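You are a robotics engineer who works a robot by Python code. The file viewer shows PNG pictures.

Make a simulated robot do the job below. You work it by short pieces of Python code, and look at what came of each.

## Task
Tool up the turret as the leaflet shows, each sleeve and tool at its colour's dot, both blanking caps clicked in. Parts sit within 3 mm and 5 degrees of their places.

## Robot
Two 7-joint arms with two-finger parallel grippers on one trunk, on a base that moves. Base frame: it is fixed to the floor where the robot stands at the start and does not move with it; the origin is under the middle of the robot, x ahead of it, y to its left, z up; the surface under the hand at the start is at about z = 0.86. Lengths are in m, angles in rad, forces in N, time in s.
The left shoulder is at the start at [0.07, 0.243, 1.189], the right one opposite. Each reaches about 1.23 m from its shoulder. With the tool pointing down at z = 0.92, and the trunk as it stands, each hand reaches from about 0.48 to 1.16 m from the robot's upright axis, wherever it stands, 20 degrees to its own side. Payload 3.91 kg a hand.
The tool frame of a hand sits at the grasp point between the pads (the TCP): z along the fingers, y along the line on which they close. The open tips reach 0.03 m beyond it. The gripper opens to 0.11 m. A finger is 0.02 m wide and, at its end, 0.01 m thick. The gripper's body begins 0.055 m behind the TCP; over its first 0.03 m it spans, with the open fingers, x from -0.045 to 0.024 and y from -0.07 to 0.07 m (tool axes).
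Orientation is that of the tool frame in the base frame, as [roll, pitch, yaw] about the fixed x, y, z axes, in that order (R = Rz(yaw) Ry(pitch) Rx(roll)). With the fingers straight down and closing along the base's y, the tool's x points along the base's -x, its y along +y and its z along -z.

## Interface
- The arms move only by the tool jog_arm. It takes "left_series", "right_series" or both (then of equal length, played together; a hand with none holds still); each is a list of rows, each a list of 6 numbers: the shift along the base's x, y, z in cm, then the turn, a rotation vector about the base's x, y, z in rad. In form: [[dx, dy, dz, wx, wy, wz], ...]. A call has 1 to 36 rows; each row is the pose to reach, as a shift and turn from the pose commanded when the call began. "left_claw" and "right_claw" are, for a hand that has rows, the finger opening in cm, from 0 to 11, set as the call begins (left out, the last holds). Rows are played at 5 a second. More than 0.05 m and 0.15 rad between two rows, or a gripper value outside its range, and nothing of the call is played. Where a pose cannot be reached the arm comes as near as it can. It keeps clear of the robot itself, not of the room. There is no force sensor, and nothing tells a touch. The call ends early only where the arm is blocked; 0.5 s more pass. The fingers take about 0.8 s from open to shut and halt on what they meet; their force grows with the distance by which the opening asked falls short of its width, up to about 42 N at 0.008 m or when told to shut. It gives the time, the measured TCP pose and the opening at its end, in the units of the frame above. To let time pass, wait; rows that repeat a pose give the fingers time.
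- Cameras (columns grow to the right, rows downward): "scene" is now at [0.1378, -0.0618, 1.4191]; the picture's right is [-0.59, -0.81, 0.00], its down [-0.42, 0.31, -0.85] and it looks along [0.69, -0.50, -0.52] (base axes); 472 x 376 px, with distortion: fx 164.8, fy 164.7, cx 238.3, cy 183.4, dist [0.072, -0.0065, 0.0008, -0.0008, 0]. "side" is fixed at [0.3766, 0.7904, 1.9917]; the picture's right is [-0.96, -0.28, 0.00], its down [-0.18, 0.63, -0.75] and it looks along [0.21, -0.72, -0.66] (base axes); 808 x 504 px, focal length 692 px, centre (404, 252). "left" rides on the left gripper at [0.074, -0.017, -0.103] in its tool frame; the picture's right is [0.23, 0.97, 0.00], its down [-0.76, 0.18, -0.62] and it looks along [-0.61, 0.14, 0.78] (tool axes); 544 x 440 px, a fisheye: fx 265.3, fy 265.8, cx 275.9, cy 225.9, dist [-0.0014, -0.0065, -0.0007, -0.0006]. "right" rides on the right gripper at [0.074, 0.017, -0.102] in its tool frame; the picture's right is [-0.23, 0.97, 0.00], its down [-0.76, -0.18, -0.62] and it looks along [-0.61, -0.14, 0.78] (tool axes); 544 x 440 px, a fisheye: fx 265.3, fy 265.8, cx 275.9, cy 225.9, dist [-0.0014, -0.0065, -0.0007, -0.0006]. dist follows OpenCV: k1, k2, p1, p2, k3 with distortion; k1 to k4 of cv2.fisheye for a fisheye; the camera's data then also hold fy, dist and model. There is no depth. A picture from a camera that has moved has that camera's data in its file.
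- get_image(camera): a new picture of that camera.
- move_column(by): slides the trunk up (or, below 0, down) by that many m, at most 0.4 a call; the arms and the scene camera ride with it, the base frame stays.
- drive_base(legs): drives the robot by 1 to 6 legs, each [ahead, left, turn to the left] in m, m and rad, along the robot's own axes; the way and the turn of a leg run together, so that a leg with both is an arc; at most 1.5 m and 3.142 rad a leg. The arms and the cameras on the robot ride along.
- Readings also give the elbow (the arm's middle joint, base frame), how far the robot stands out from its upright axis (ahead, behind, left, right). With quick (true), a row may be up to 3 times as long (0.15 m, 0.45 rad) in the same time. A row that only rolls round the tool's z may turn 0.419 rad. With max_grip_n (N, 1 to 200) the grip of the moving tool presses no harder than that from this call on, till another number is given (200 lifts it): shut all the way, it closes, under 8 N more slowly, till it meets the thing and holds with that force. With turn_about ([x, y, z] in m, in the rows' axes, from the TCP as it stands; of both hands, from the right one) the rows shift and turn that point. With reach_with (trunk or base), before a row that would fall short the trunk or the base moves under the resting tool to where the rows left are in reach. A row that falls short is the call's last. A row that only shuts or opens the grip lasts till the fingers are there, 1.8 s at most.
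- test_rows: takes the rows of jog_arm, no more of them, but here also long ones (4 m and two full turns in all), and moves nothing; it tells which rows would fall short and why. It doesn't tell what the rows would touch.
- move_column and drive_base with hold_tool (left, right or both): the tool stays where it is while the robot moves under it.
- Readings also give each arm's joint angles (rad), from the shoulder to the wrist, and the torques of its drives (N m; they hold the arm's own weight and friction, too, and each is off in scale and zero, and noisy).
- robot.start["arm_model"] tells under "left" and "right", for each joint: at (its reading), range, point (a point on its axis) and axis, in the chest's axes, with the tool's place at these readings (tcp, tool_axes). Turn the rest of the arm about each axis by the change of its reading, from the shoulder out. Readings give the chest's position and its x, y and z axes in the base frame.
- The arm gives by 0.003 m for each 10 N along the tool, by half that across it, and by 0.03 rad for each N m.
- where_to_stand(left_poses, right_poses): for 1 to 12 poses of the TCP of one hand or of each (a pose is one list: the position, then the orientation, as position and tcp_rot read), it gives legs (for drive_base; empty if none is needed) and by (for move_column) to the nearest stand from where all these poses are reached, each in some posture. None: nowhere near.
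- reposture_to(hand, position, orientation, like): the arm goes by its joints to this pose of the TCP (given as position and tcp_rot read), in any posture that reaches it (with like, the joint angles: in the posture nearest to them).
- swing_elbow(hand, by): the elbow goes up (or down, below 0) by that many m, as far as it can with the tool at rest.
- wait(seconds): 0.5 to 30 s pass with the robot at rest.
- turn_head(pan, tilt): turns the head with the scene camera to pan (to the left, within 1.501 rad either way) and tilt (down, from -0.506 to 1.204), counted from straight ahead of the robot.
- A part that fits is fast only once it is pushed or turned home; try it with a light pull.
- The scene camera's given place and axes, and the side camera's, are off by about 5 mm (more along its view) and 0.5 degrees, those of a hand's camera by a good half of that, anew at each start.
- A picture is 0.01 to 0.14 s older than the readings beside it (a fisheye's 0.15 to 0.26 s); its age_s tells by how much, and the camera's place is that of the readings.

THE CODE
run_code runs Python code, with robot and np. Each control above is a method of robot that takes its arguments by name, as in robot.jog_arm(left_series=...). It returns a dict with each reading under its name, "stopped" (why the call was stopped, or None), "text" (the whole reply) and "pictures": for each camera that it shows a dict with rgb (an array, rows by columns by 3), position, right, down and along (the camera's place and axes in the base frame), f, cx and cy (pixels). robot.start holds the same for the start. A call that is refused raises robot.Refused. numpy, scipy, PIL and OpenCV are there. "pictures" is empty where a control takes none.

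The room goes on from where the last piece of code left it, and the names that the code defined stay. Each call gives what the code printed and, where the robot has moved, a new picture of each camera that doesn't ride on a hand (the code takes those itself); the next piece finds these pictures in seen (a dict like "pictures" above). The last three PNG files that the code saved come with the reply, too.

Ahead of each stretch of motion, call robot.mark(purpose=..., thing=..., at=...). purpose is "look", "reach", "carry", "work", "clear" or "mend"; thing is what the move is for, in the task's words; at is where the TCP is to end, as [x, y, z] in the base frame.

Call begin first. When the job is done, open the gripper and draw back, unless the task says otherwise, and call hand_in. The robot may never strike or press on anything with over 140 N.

Request:
begin()

```text
The code runs in /workdir/runs/start0.
time_s: 0.0
left_position: [0.8302, -0.1352, 1.1494]
left_tcp_rot: [3.139, 0.002, -3.138]
left_width: 0.1099
left_joint angles: [1.468, 0.129, -1.1, 1.377, 1.36, -1.988, 1.176]
left_joint torques: [39.87, 3.13, 19.46, 1.11, -0.47, 0.14, -0.76]
left_elbow: [0.6085, 0.2827, 1.1498]
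right_position: [0.5541, -0.6096, 1.21]
right_tcp_rot: [3.141, -0.001, 3.141]
right_width: 0.1099
right_joint angles: [1.007, 1.513, -0.538, 1.981, -1.41, 2.007, -2.656]
right_joint torques: [20.29, 22.97, 14.77, -3.18, 0.07, -0.01, -0.19]
right_elbow: [0.1277, -0.7815, 1.1897]
trunk travel left (down, up): [-0.634, 0.306]
robot x, y, heading: [0.0012, -0.0005, 0.001]
stands out: [0.89, 0.27, 0.367, 0.869]
chest position: [0.0102, -0.0049, 1.1883]
chest axes: [[1.0, 0.0, -0.0087], [0.0, 1.0, 0.005], [0.0087, -0.005, 0.9999]]
head pan, tilt: [-0.628, 0.538]
at 0 s; pictures: scene, side
```

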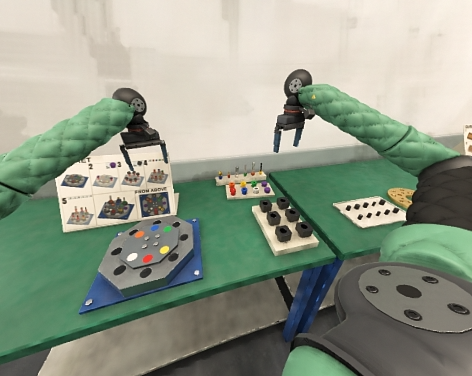

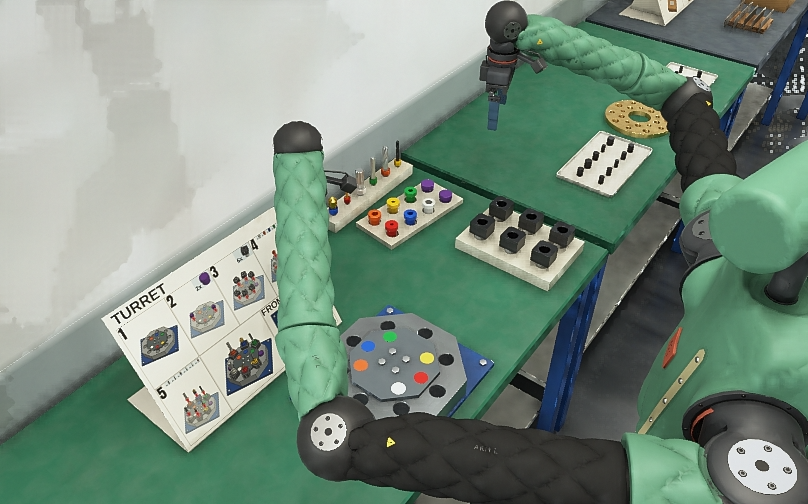

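```python
import numpy as np, cv2, os
from PIL import Image
print(robot.start.keys())
print(robot.start['text'])
print(robot.start['arm_model'])
def save(img,name,s=1,crop=None):
    a=img
    if crop is not None:
        x0,y0,x1,y1=crop; a=a[y0:y1,x0:x1]
    im=Image.fromarray(a.astype(np.uint8))
    if s!=1: im=im.resize((int(im.width*s),int(im.height*s)),Image.LANCZOS)
    im.save(name)
P={}
for c in ['left','right','side','scene']:
    r=robot.get_image(camera=c); P[c]=r['pictures'][c]
    print(c,{k:v for k,v in P[c].items() if k!='rgb'})
save(P['left']['rgb'],'l.png',2);save(P['right']['rgb'],'r.png',2)
save(P['side']['rgb'],'s.png',4,(90,190,350,460))
```

```text
dict_keys(['stopped', 'text', 'time_s', 'left_position', 'left_tcp_rot', 'left_width', 'left_joint angles', 'left_joint torques', 'left_elbow', 'right_position', 'right_tcp_rot', 'right_width', 'right_joint angles', 'right_joint torques', 'right_elbow', 'trunk travel left (down, up)', 'robot x, y, heading', 'stands out', 'chest position', 'chest axes', 'head pan, tilt', 'pictures', 'arm_model'])
time_s: 0.0
left_position: [0.8302, -0.1352, 1.1494]
left_tcp_rot: [3.139, 0.002, -3.138]
left_width: 0.1099
left_joint angles: [1.468, 0.129, -1.1, 1.377, 1.36, -1.988, 1.176]
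left_joint torques: [39.87, 3.13, 19.46, 1.11, -0.47, 0.14, -0.76]
left_elbow: [0.6085, 0.2827, 1.1498]
right_position: [0.5541, -0.6096, 1.21]
right_tcp_rot: [3.141, -0.001, 3.141]
right_width: 0.1099
right_joint angles: [1.007, 1.513, -0.538, 1.981, -1.41, 2.007, -2.656]
right_joint torques: [20.29, 22.97, 14.77, -3.18, 0.07, -0.01, -0.19]
right_elbow: [0.1277, -0.7815, 1.1897]
trunk travel left (down, up): [-0.634, 0.306]
robot x, y, heading: [0.0012, -0.0005, 0.001]
stands out: [0.89, 0.27, 0.367, 0.869]
chest position: [0.0102, -0.0049, 1.1883]
chest axes: [[1.0, 0.0, -0.0087], [0.0, 1.0, 0.005], [0.0087, -0.005, 0.9999]]
head pan, tilt: [-0.628, 0.538]
{'left': {'at': [1.4673, 0.13003, -1.09973, 1.37724, 1.35961, -1.98845, 1.17688], 'range': [[-1.15192, 2.96706], [-0.40143, 2.56563], [-2.56563, 2.56563], [0.03491, 2.51327], [-2.86234, 2.86234], [-2.00713, 2.00713], [-3.00197, 3.00197]], 'point': [[0.0596, 0.1619, 0.0005], [0.0596, 0.2485, 0.0], [0.2198, 0.2694, -0.0153], [0.5993, 0.2856, -0.0346], [0.6892, 0.1624, 0.0257], [0.8063, -0.1228, 0.1679], [0.8072, -0.1232, 0.1129]], 'axis': [[0.0, -1.0, 0.005], [0.0947, 0.005, 0.9955], [-0.9871, -0.1291, 0.0946], [-0.0258, -0.4545, -0.8904], [-0.3448, 0.8401, -0.4188], [-0.9229, -0.3849, -0.0122], [-0.0168, 0.0086, 0.9998]], 'slides': [False, False, False, False, False, False, False], 'tcp': [0.8095, -0.1244, -0.0221], 'tool_axes': [[-0.9999, -0.0012, -0.0168], [-0.001, 1.0, -0.0086], [0.0168, -0.0086, -0.9998]]}, 'right': {'at': [1.00636, 1.5132, -0.53791, 1.98112, -1.41023, 2.00748, -2.65604], 'range': [[-1.15192, 2.96706], [-0.40143, 2.56563], [-2.56563, 2.56563], [0.03491, 2.51327], [-2.86234, 2.86234], [-2.00713, 2.00713], [-3.00197, 3.00197]], 'point': [[0.0596, -0.1499, 0.002], [0.0596, -0.2365, 0.0025], [0.0676,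 -0.3985, -0.0016], [0.119, -0.7753, 0.0058], [0.2607, -0.7405, 0.0807], [0.5304, -0.5954, 0.2272], [0.5313, -0.596, 0.1722]], 'axis': [[0.0, -1.0, 0.005], [-0.5276, -0.0043, -0.8495], [0.0489, -0.9985, -0.0254], [-0.4581, -0.045, 0.8878], [0.7944, 0.4274, 0.4316], [-0.467, 0.8841, -0.016], [0.016, -0.0097, -0.9998]], 'slides': [False, False, False, False, False, False, False], 'tcp': [0.5334, -0.5973, 0.0372], 'tool_axes': [[-0.9999, -0.0006, -0.016], [-0.0004, 1.0, -0.0097], [0.016, -0.0097, -0.9998]]}}
left {'position': array([ 0.757 , -0.1533,  1.2524]), 'right': array([-0.2268,  0.9739,  0.0022]), 'down': array([0.7621, 0.176 , 0.6231]), 'along': array([ 0.6065,  0.143 , -0.7821]), 'f': 265.3, 'cx': 275.9, 'cy': 225.9, 'fy': 265.8, 'dist': array([-0.0014, -0.0065, -0.0007, -0.0006]), 'model': 'fisheye', 'age_s': 0.255}
right {'position': array([ 0.4813, -0.5932,  1.3126]), 'right': array([2.268e-01, 9.740e-01, 5.000e-04]), 'down': array([ 0.7625, -0.1778,  0.622 ]), 'along': array([ 0.6058, -0.1406, -0.783 ]), 'f': 265.3, 'cx': 275.9, 'cy': 225.9, 'fy': 265.8, 'dist': array([-0.0014, -0.0065, -0.0007, -0.0006]), 'model': 'fisheye', 'age_s': 0.241}
side {'position': array([0.3766, 0.7904, 1.9917]), 'right': array([-0.9608, -0.2774,  0.    ]), 'down': array([-0.1827,  0.6329, -0.7524]), 'along': array([ 0.2087, -0.7228, -0.6588]), 'f': 692.4, 'cx': 404.0, 'cy': 252.0, 'age_s': 0.107}
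scene {'position': array([ 0.1378, -0.0618,  1.4191]), 'right': array([-0.5873, -0.8093,  0.001 ]), 'down': array([-0.4223,  0.3053, -0.8535]), 'along': array([ 0.6905, -0.5017, -0.5211]), 'f': 164.8, 'cx': 238.3, 'cy': 183.4, 'fy': 164.7, 'dist': array([ 0.072 , -0.0065,  0.0008, -0.0008,  0.    ]), 'model': 'radial', 'age_s': 0.087}
at 0 s; pictures: l.png, r.png, s.png
```

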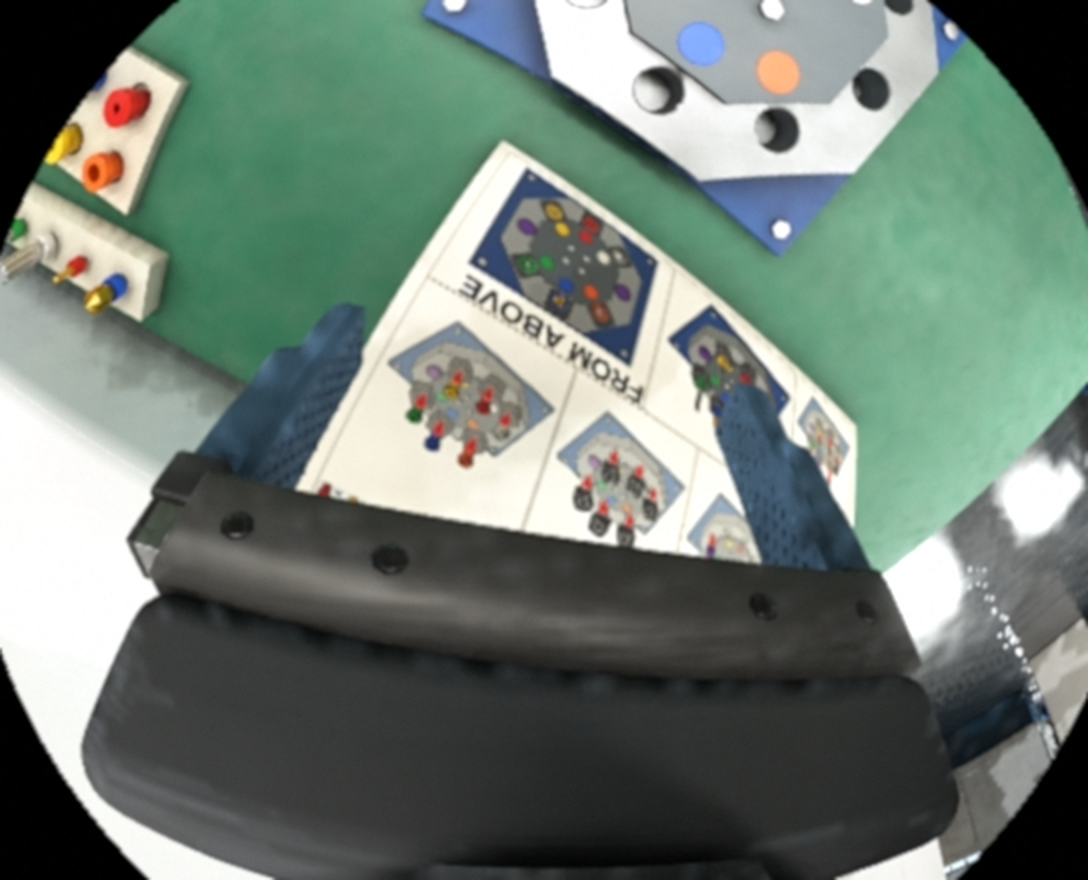

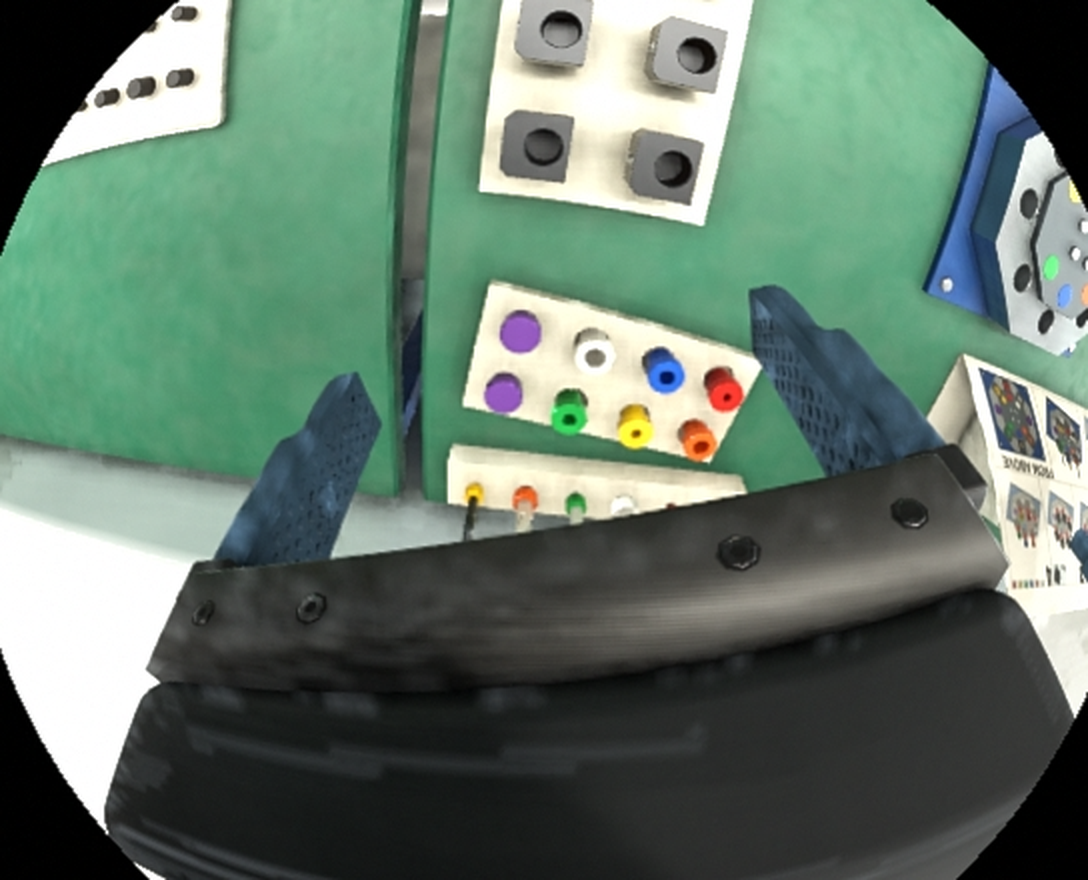

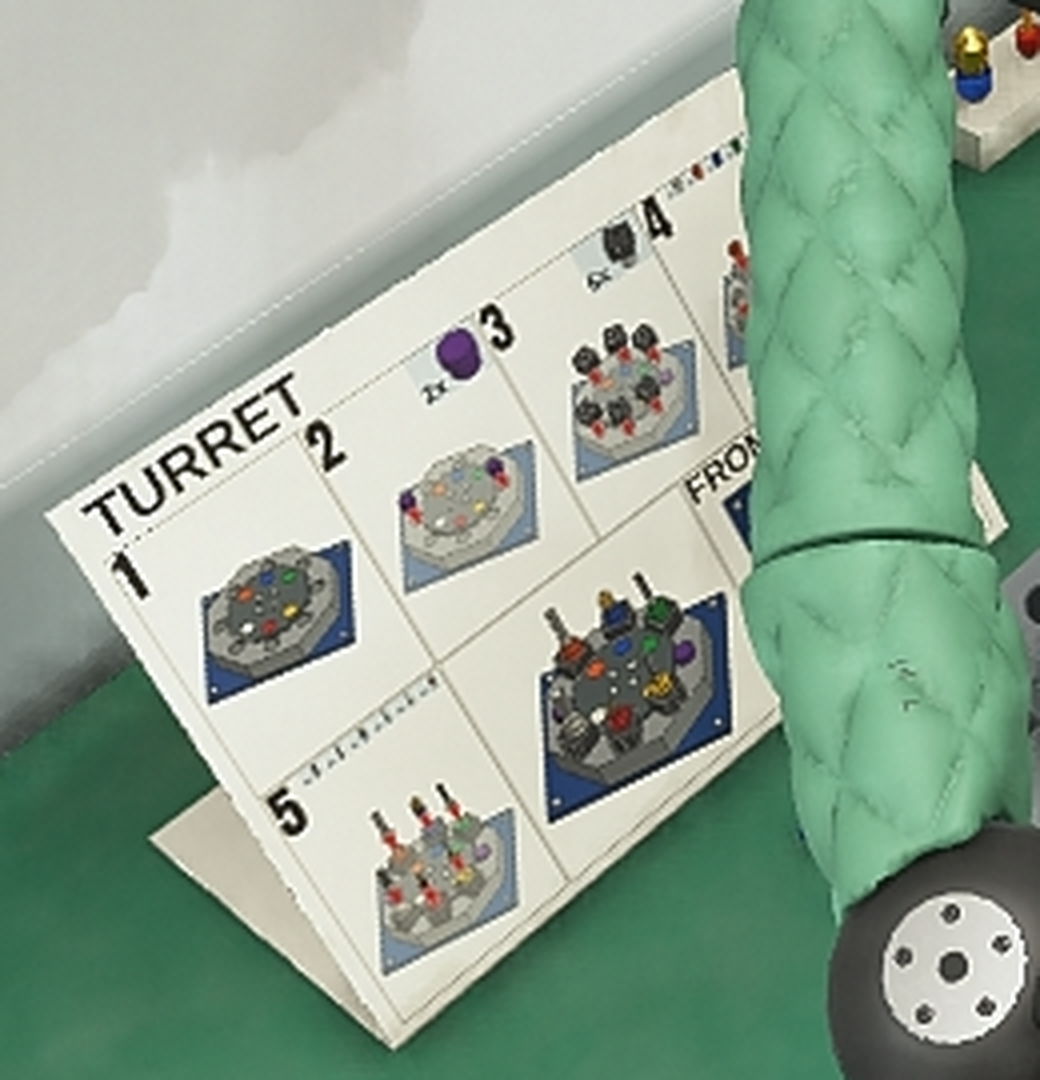

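```python
save(P['left']['rgb'],'l.png',6,(180,60,400,290))
save(P['right']['rgb'],'r.png',5,(210,0,420,280))
save(P['side']['rgb'],'s.png',4,(310,120,610,430))
```

```text
at 0 s; pictures: l.png, r.png, s.png
```

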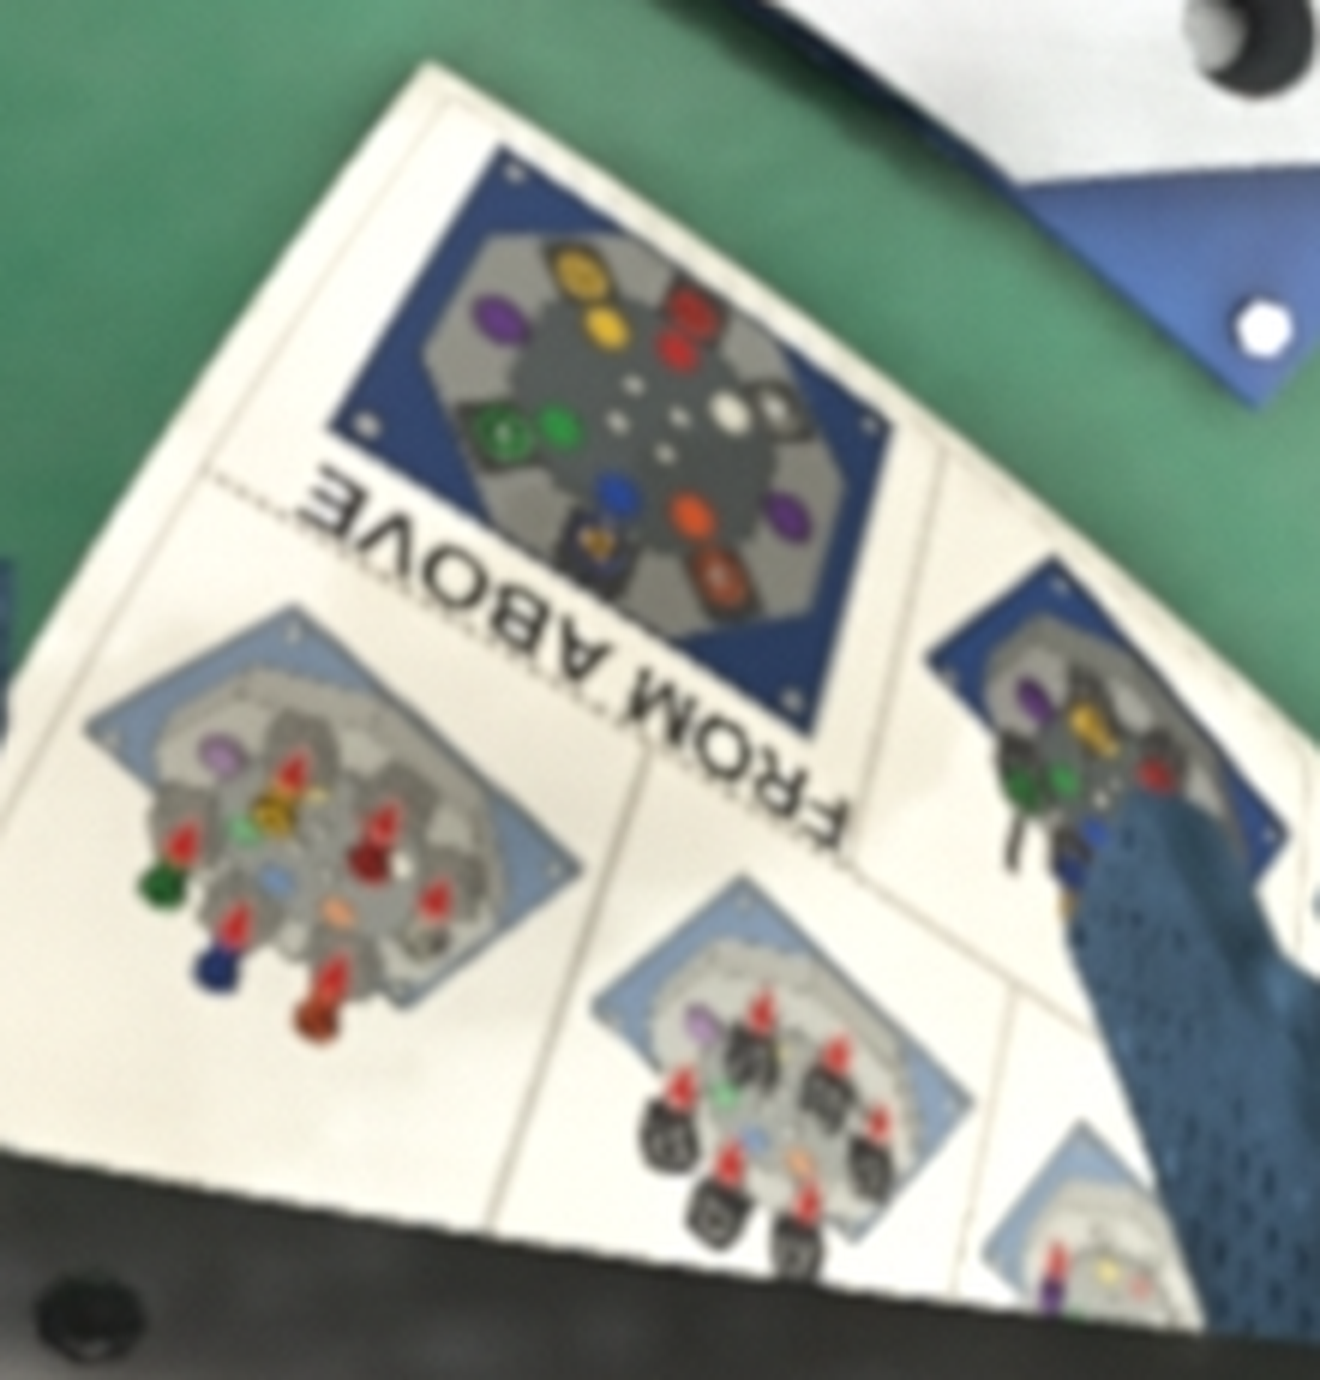

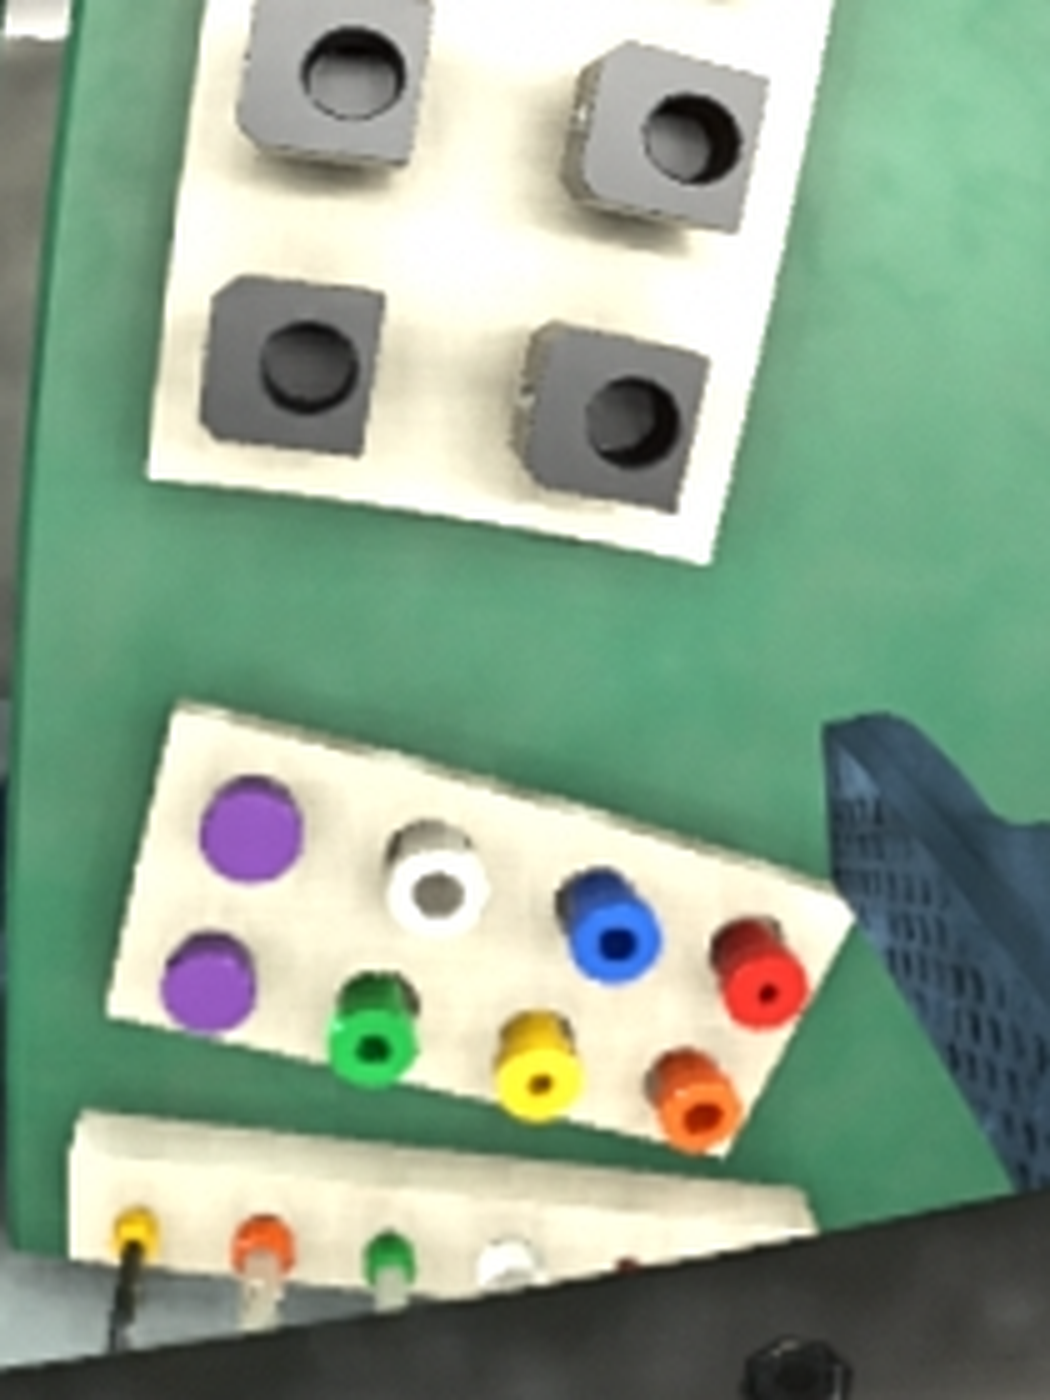

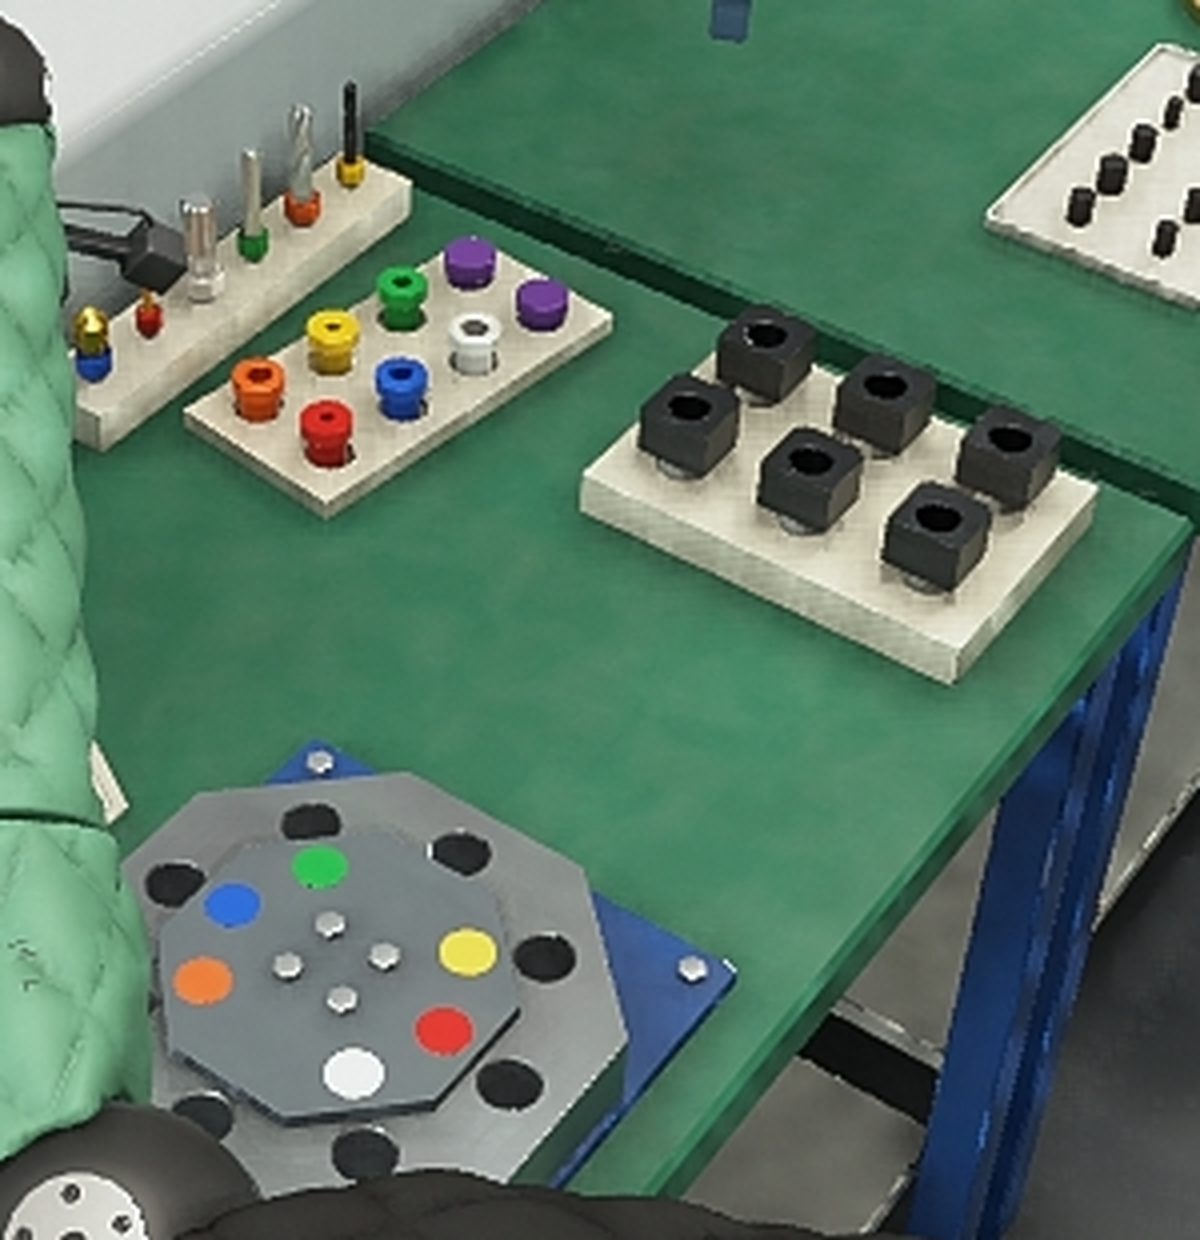

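```python
from scipy.spatial.transform import Rotation as Rot
from scipy.optimize import least_squares
def camR(p): return np.array([p['right'],p['down'],p['along']],float)
def proj(p,X):
    X=np.atleast_2d(np.array(X,float)); c=(X-p['position'])@camR(p).T
    fx=p['f']; fy=p.get('fy',fx); m=p.get('model')
    if m=='fisheye':
        r=np.hypot(c[:,0],c[:,1]); th=np.arctan2(r,c[:,2]); k=p['dist']
        td=th*(1+k[0]*th**2+k[1]*th**4+k[2]*th**6+k[3]*th**8)
        s=td/np.maximum(r,1e-12); x=c[:,0]*s; y=c[:,1]*s
    else:
        x=c[:,0]/c[:,2]; y=c[:,1]/c[:,2]
        if m=='radial':
            k1,k2,p1,p2,k3=p['dist']; r2=x*x+y*y; g=1+k1*r2+k2*r2**2+k3*r2**3
            x,y=x*g+2*p1*x*y+p2*(r2+2*x*x), y*g+p1*(r2+2*y*y)+2*p2*x*y
    return np.c_[fx*x+p['cx'],fy*y+p['cy']]
def ray(p,uv):
    uv=np.atleast_2d(np.array(uv,float)); fx=p['f']; fy=p.get('fy',fx); m=p.get('model')
    x=(uv[:,0]-p['cx'])/fx; y=(uv[:,1]-p['cy'])/fy
    if m=='fisheye':
        td=np.hypot(x,y); th=td.copy(); k=p['dist']
        for _ in range(20): th=td/(1+k[0]*th**2+k[1]*th**4+k[2]*th**6+k[3]*th**8)
        s=np.sin(th)/np.maximum(td,1e-12); d=np.c_[x*s,y*s,np.cos(th)]
    else:
        if m=='radial':
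            K=np.array([[fx,0,p['cx']],[0,fy,p['cy']],[0,0,1]])
            q=cv2.undistortPoints(uv.reshape(-1,1,2),K,np.array(p['dist'],float)).reshape(-1,2); x,y=q[:,0],q[:,1]
        d=np.c_[x,y,np.ones(len(x))]
    d=d@camR(p); return d/np.linalg.norm(d,axis=1)[:,None]
def onz(p,uv,z):
    d=ray(p,uv); t=(z-p['position'][2])/d[:,2]; return p['position']+d*t[:,None]
def tri(obs):
    A=np.zeros((3,3));b=np.zeros(3)
    for p,uv in obs:
        d=ray(p,uv)[0]; M=np.eye(3)-np.outer(d,d); A+=M; b+=M@p['position']
    X=np.linalg.solve(A,b)
    return X,[np.round(proj(p,X)[0]-uv,1) for p,uv in obs]
def ortho(p,c,half,z,res=0.00025):
    # picture: up = +x, left = +y
    hx,hy=(half,half) if np.isscalar(half) else half
    nr=int(2*hx/res); nc=int(2*hy/res)
    xs=c[0]+hx-(np.arange(nr)+.5)*res; ys=c[1]+hy-(np.arange(nc)+.5)*res
    X,Y=np.meshgrid(xs,ys,indexing='ij')
    uv=proj(p,np.c_[X.ravel(),Y.ravel(),np.full(X.size,z)]).astype(np.float32)
    return cv2.remap(p['rgb'],uv[:,0].reshape(X.shape),uv[:,1].reshape(X.shape),cv2.INTER_CUBIC)
np.set_printoptions(precision=4,suppress=True,linewidth=150)
def S(x,y): return np.array([310+(x+.5)/4-.5,120+(y+.5)/4-.5])
def Rr(x,y): return np.array([210+(x+.5)/5-.5,(y+.5)/5-.5])
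def H(x,y): return np.array([(x+.5)/2-.5,(y+.5)/2-.5])
pts={'capA':(S(542,296),Rr(250,833)),'capB':(S(470,254),Rr(208,990)),
'white':(S(474,328),Rr(437,893)),'blue':(S(401,373),Rr(616,941)),'red':(S(326,417),Rr(765,990)),
'green':(S(402,281),Rr(373,1047)),'yellow':(S(333,324),Rr(540,1082)),'orange':(S(259,373),Rr(700,1115)),
'h_farL':(S(689,407),Rr(633,422)),'h_farR':(S(765,336),Rr(309,366)),'h_midL':(S(810,461),Rr(692,138)),'h_midR':(S(885,386),Rr(353,72)),
'rackH_c':(S(582,474),Rr(712,562)),'rackS_c':(S(326,500),Rr(853,913)),
'bolt':(S(320,760),H(947,285)),'gdot':(S(320,866),H(1051,267)),'bdot':(S(232,904),H(1065,296))}
for k,(a,b) in pts.items(): print(k,*tri([(P['side'],a),(P['right'],b)]))
for k,(a,b) in {'bolt':(S(320,760),H(455,3)),'bdot':(S(232,904),H(701,43)),'odot':(S(203,980),H(778,72)),'bhole':(S(175,884),H(657,90))}.items(): print(k,*tri([(P['side'],a),(P['left'],b)]))
```

```text
capA [ 0.6779 -0.6676  0.893 ] [array([2.1, 1.5]), array([0.3, 3.8])]
capB [ 0.737  -0.7005  0.8924] [array([1.7, 1.6]), array([0. , 3.3])]
white [ 0.7101 -0.6079  0.9031] [array([1.9, 1.5]), array([0.1, 3.5])]
blue [ 0.7425 -0.5476  0.9041] [array([1.8, 1.6]), array([0.1, 3.3])]
red [ 0.7758 -0.4924  0.9035] [array([1.7, 1.7]), array([-0. ,  3.1])]
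green [ 0.7695 -0.6441  0.9028] [array([1.6, 1.7]), array([-0.1,  3.1])]
yellow [ 0.7992 -0.584   0.9042] [array([1.6, 1.7]), array([-0.1,  3.1])]
orange [ 0.8298 -0.5219  0.9041] [array([1.5, 1.7]), array([-0.1,  2.8])]
h_farL [ 0.5531 -0.5231  0.9399] [array([2.5, 0.8]), array([0.9, 4.2])]
h_farR [ 0.5209 -0.6066  0.9404] [array([2.6, 0.6]), array([1.3, 4.4])]
h_midL [ 0.474  -0.4927  0.9415] [array([2.6, 0.4]), array([1.2, 4.2])]
h_midR [ 0.4419 -0.576   0.9428] [array([2.5, 0. ]), array([1.7, 4. ])]
rackH_c [ 0.6113 -0.4958  0.8945] [array([2.3, 1.1]), array([0.5, 3.7])]
rackS_c [ 0.7635 -0.4473  0.8769] [array([1.4, 1.2]), array([0. , 2.2])]
bolt [ 0.6995 -0.2288  0.8825] [array([2. , 1.2]), array([0.1, 2.4])]
gdot [ 0.663  -0.1122  0.9317] [array([2.2, 1.3]), array([0.1, 2.5])]
bdot [ 0.6981 -0.075   0.9322] [array([2.1, 1.4]), array([0.1, 2.3])]
bolt [ 0.7038 -0.2277  0.8862] [array([-0. ,  0.1]), array([-0. , -0.1])]
bdot [ 0.702  -0.0789  0.931 ] [array([ 0.9, -0.1]), array([0.2, 1.4])]
odot [ 0.7006 -0.029   0.9299] [array([ 0.8, -0. ]), array([0.1, 1.3])]
bhole [ 0.7383 -0.0934  0.9187] [array([0.8, 0. ]), array([0.2, 1.3])]
at 0 s; pictures: none, as the robot has not moved
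```

```python
save(ortho(P['side'],(0.62,-0.06),0.2,0.92,0.0004),'a.png')
save(ortho(P['right'],(0.66,-0.56),(0.28,0.2),0.94,0.0004),'b.png')
# flatten FROM ABOVE panel
def L6(x,y): return np.array([180+(x+.5)/6-.5,60+(y+.5)/6-.5])
cs=[L6(808,738),L6(330,428),L6(500,146),L6(893,432)]
d=ray(P['left'],cs)@camR(P['left']).T; n=(d[:,:2]/d[:,2:]).astype(np.float32)
Hm=cv2.getPerspectiveTransform(np.float32([[100,100],[1000,100],[1000,1000],[100,1000]]),n)
U,V=np.meshgrid(np.arange(1100),np.arange(1100)); q=np.c_[U.ravel(),V.ravel(),np.ones(U.size)]@Hm.T; q=q/q[:,2:]
uv=proj(P['left'],q@camR(P['left'])+P['left']['position']).astype(np.float32)
save(cv2.remap(P['left']['rgb'],uv[:,0].reshape(U.shape),uv[:,1].reshape(U.shape),cv2.INTER_CUBIC),'c.png')
```

```text
at 0 s; pictures: a.png, b.png, c.png
```

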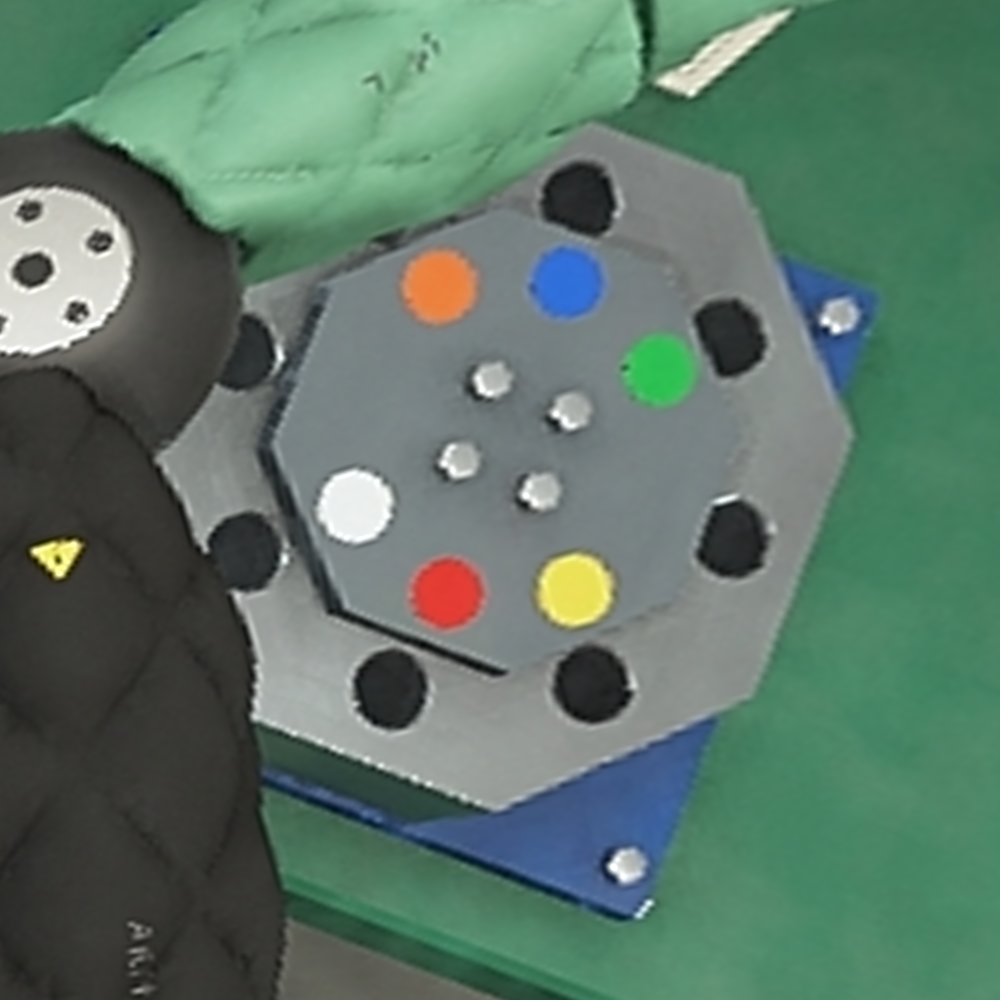

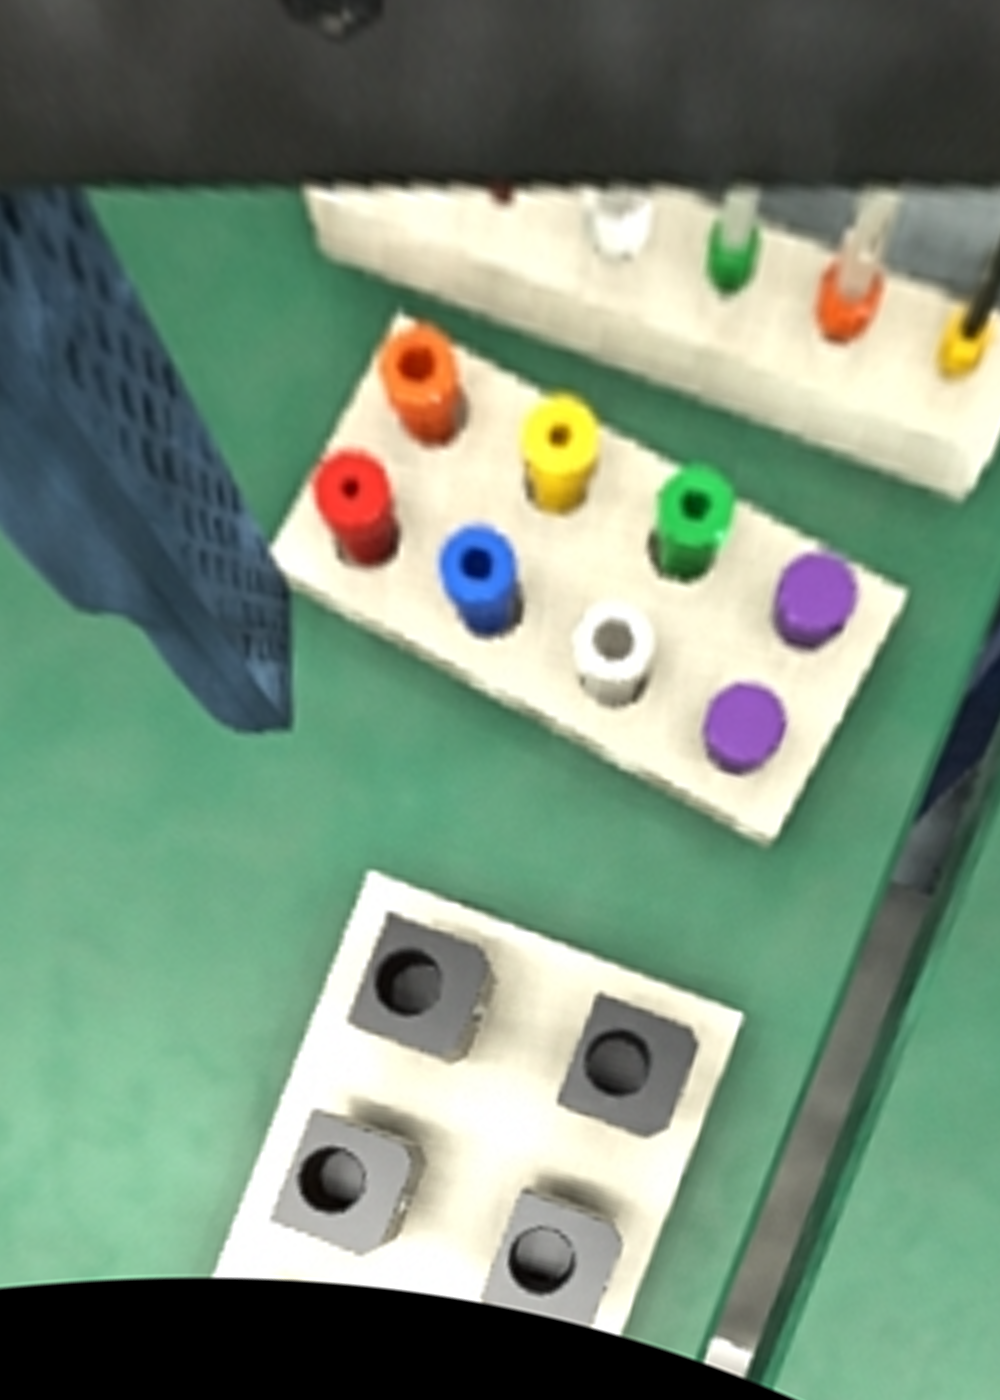

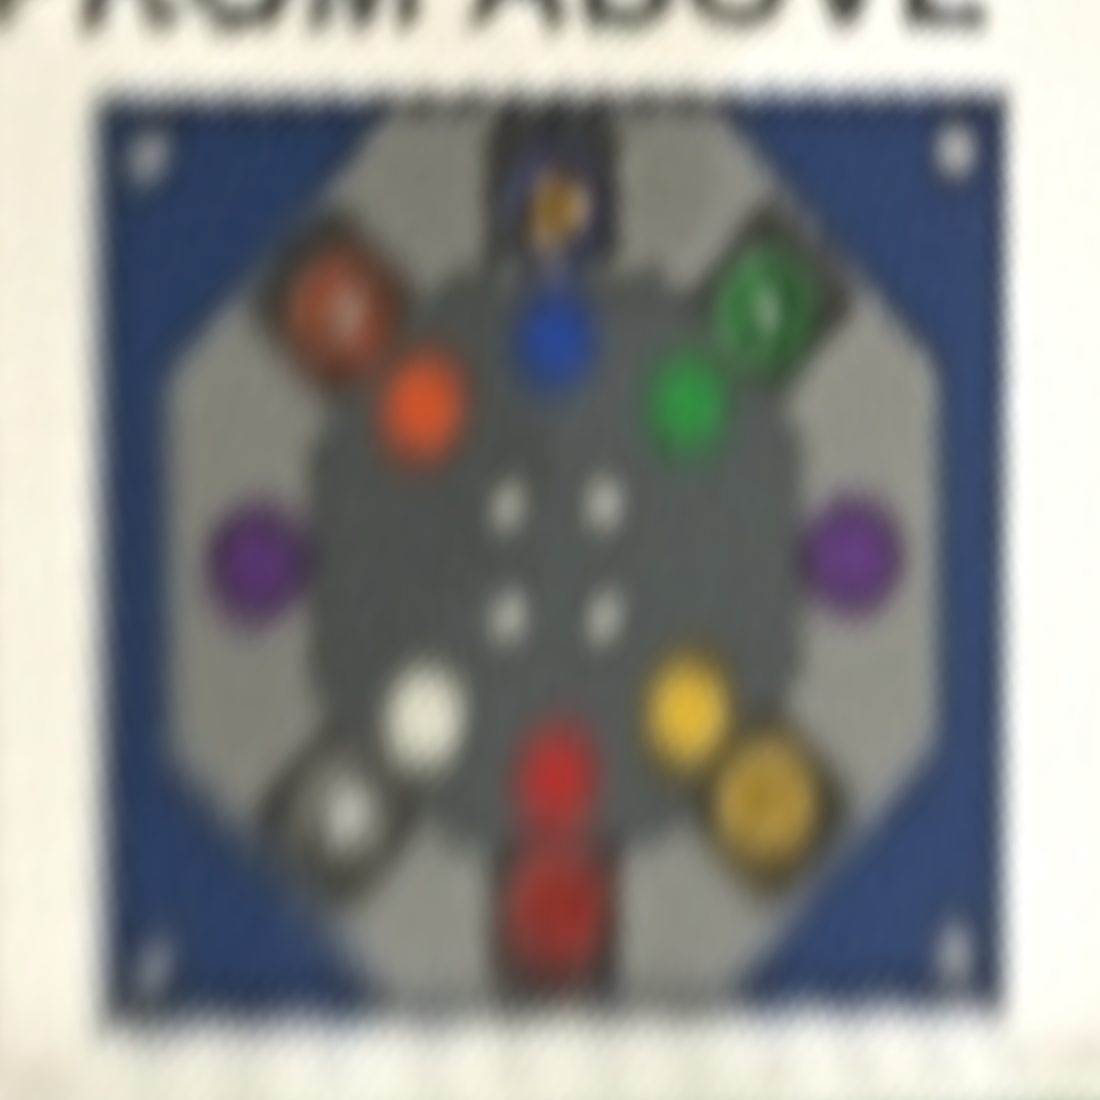

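```python
D0=np.diag([-1.,1,-1])
def Rz(a): return Rot.from_euler('z',a,degrees=True).as_matrix()
def Rt(psi): return Rz(psi)@D0
def rd(r,h): return np.array(r[h+'_position'],float),Rot.from_euler('xyz',r[h+'_tcp_rot']).as_matrix()
cmd={h:[rd(robot.start,h)[0],D0.copy()] for h in('left','right')}
def mkrows(h,poses):
    p0,R0=cmd[h]
    return [[*((np.array(p)-p0)*100).tolist(),*Rot.from_matrix(R@R0.T).as_rotvec().tolist()] for p,R in poses]
for nm,uv in {'leafBL':(188,452),'leafBR':(342,321),'tabcorner':(402,154),'tabfar':(0,440),'tabnear':(608,250),'tabnear2':(420,490)}.items(): print(nm,onz(P['side'],uv,0.86))
r=robot.get_image(camera='right'); print(r['text']); print({k:v for k,v in r.items() if k not in('pictures','text')})
def test(seq,h='right'):
    r=robot.test_rows(**{h+'_series':mkrows(h,seq)}); print(r['text'])
C0=np.array([0.642,-0.056])
def st(a,z,r=0.105): return [C0[0]+r*np.cos(np.radians(a)),C0[1]+r*np.sin(np.radians(a)),z]
test([([0.678,-0.668,0.97],Rt(-111)),([0.678,-0.668,0.905],Rt(-111)),(st(-111,1.02),Rt(-111)),(st(69,1.02),Rt(-111)),(st(69,0.95),Rt(-111))])
test([([0.40,-0.47,1.02],Rt(-109)),([0.395,-0.46,0.945],Rt(-109)),(st(24,1.03),Rt(24)),(st(24,0.96),Rt(24))])
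test([([0.36,-0.55,0.945],Rt(-109)),(st(-156,1.03),Rt(-156)),(st(159,1.03),Rt(-201)),(st(114,1.03),Rt(-246)),(st(114,0.96),Rt(-246))])
RL=Rot.from_euler('x',-35,degrees=True).as_matrix()@Rt(-90); print(RL)
test([([0.60,0.32,1.08],RL)],'left')
```

```text
leafBL [[0.9652 0.2047 0.86  ]]
leafBR [[ 0.8031 -0.1888  0.86  ]]
tabcorner [[ 0.8629 -0.8726  0.86  ]]
tabfar [[1.3203 0.2802 0.86  ]]
tabnear [[ 0.2493 -0.5994  0.86  ]]
tabnear2 [[0.5292 0.1592 0.86  ]]
taken
{'stopped': None, 'taken': ''}
right hand would fall short: row 4 (row 4: the arm would meet the other arm; short by 0.016 m and 0.0 rad; another posture of the arm reaches the last pose; with reach_with the robot looks for a place from which the rows are in reach)
right hand would fall short: row 3 (row 3: the arm would meet the other arm; short by 0.032 m and 0.14 rad; another posture of the arm reaches the last pose; with reach_with the robot looks for a place from which the rows are in reach)
right hand would fall short: row 2, 3, 4, 5 (row 2: joint 4 at its end (1 is at the shoulder); short by 0.396 m and 0.663 rad; another posture of the arm reaches the last pose; with reach_with the robot looks for a place from which the rows are in reach)
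[[-0.      1.      0.    ]
 [ 0.8192  0.     -0.5736]
 [-0.5736 -0.     -0.8192]]
every row is in reach
at 0 s; pictures: scene, side
```

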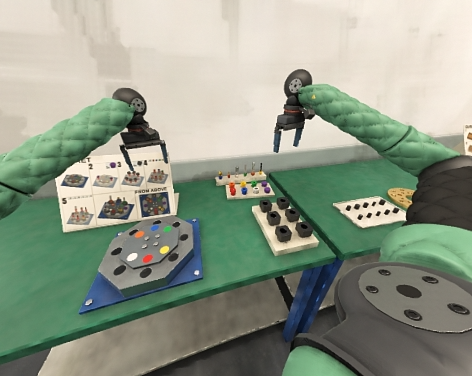

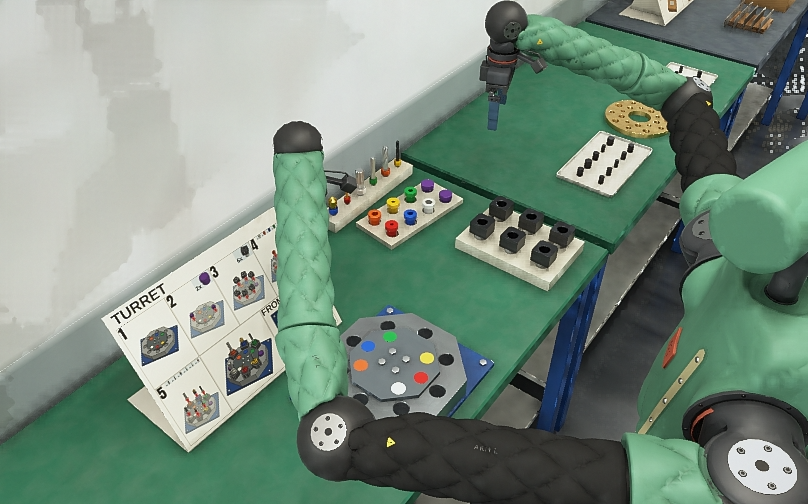

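```python
from scipy.spatial.transform import Slerp
LOG=[]; last=robot.start
def ease(n,a=0.3):
    t=np.linspace(0,1,2001); v=np.minimum(1,np.minimum(t,1-t)/a+0.12); s=np.cumsum(v); s=(s-s[0])/(s[-1]-s[0])
    return np.interp(np.arange(1,n+1)/n,t,s)
def line(h,p,R,n):
    p0,R0=cmd[h]; sl=Slerp([0,1],Rot.from_matrix([R0,R]))
    return [(p0+(np.array(p)-p0)*s,sl(min(s,1)).as_matrix()) for s in ease(n)]
def play(right=None,left=None,**kw):
    global last
    a={}
    if right is not None: a['right_series']=mkrows('right',right)
    if left is not None: a['left_series']=mkrows('left',left)
    r=robot.jog_arm(**a,**kw); last=r
    for h,ps in(('right',right),('left',left)):
        if ps is not None: cmd[h]=[np.array(ps[-1][0],float),ps[-1][1]]
    p,R=rd(r,'right')
    print('t',r['time_s'],'stopped',r['stopped'],'p',p,'err mm',np.round((p-cmd['right'][0])*1e3,1),'rot err',np.round(Rot.from_matrix(R@cmd['right'][1].T).as_rotvec(),4),'w',r['right_width'],'q',r['right_joint angles'])
    if r['stopped'] or 'short' in r['text']: print(r['text'])
    return r
V={}
def snap(name,cam='right'):
    p=robot.get_image(camera=cam)['pictures'][cam]; p['tcp']=rd(last,cam if cam in('left','right') else 'right'); p['w']=last['right_width']; p['cmd']=[x.copy() for x in cmd['right']]; V[name]=p; return p
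P['right']['tcp']=rd(robot.start,'right'); P['right']['w']=0.1099; P['right']['cmd']=[x.copy() for x in cmd['right']]; V['r0']=P['right']
robot.mark(purpose='reach',thing='blanking cap 1 (left arm drawn clear of the turret meanwhile)',at=[0.678,-0.668,0.91])
r=play(right=line('right',[0.655,-0.65,1.04],Rt(-65),17),left=line('left',[0.60,0.32,1.08],RL,17),right_claw=5.4)
print(r['text'])
p=snap('r1'); save(p['rgb'],'a.png',2); save(snap('l1','left')['rgb'],'b.png',2)
print({k:v for k,v in p.items() if k!='rgb'})
```

```text
t 4.6 stopped None p [ 0.6529 -0.6492  1.0421] err mm [-2.1  0.8  2.1] rot err [ 0.0002  0.0019 -0.0011] w 0.0545 q [0.852, 1.408, -0.668, 1.798, -1.635, 1.775, -1.674]
time_s: 4.6
left_position: [0.5974, 0.3199, 1.0832]
left_tcp_rot: [-3.141, 0.613, 1.575]
left_width: 0.1099
left_joint angles: [1.114, 1.318, -0.937, 2.164, 1.997, -1.333, -0.763]
left_joint torques: [17.69, 18.6, 20.2, -1.31, -0.2, 0.49, -0.81]
left_elbow: [0.2295, 0.7602, 1.1364]
right_position: [0.6529, -0.6492, 1.0421]
right_tcp_rot: [-3.14, -0.001, 2.006]
right_width: 0.0545
right_joint angles: [0.852, 1.408, -0.668, 1.798, -1.635, 1.775, -1.674]
right_joint torques: [26.1, 28.23, 16.97, -0.89, 0.14, 0.07, -0.19]
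right_elbow: [0.1734, -0.7734, 1.1387]
left joints allow a turn about the tool's z of: [2.269, -3.84]
right joints allow a turn about the tool's z of: [4.538, -1.222]
trunk travel left (down, up): [-0.634, 0.306]
robot x, y, heading: [0.0012, -0.0005, 0.001]
stands out: [0.714, 0.27, 0.849, 0.855]
chest position: [0.0081, -0.0015, 1.1856]
chest axes: [[1.0, 0.0, -0.0063], [0.0, 1.0, 0.0008], [0.0063, -0.0008, 1.0]]
head pan, tilt: [-0.628, 0.538]
{'position': array([ 0.6388, -0.5755,  1.1446]), 'right': array([ 0.9789,  0.204 , -0.001 ]), 'down': array([ 0.1601, -0.7649,  0.6239]), 'along': array([ 0.1265, -0.6109, -0.7816]), 'f': 265.3, 'cx': 275.9, 'cy': 225.9, 'fy': 265.8, 'dist': array([-0.0014, -0.0065, -0.0007, -0.0006]), 'model': 'fisheye', 'age_s': 0.235, 'tcp': (array([ 0.6529, -0.6492,  1.0421]), array([[-0.4216,  0.9068, -0.0019],
       [ 0.9068,  0.4216,  0.0002],
       [ 0.001 , -0.0016, -1.    ]])), 'w': 0.0545, 'cmd': [array([ 0.655, -0.65 ,  1.04 ]), array([[-0.4226,  0.9063,  0.    ],
       [ 0.9063,  0.4226,  0.    ],
       [ 0.    ,  0.    , -1.    ]])]}
at 5 s; pictures: scene, side, a.png, b.png
```

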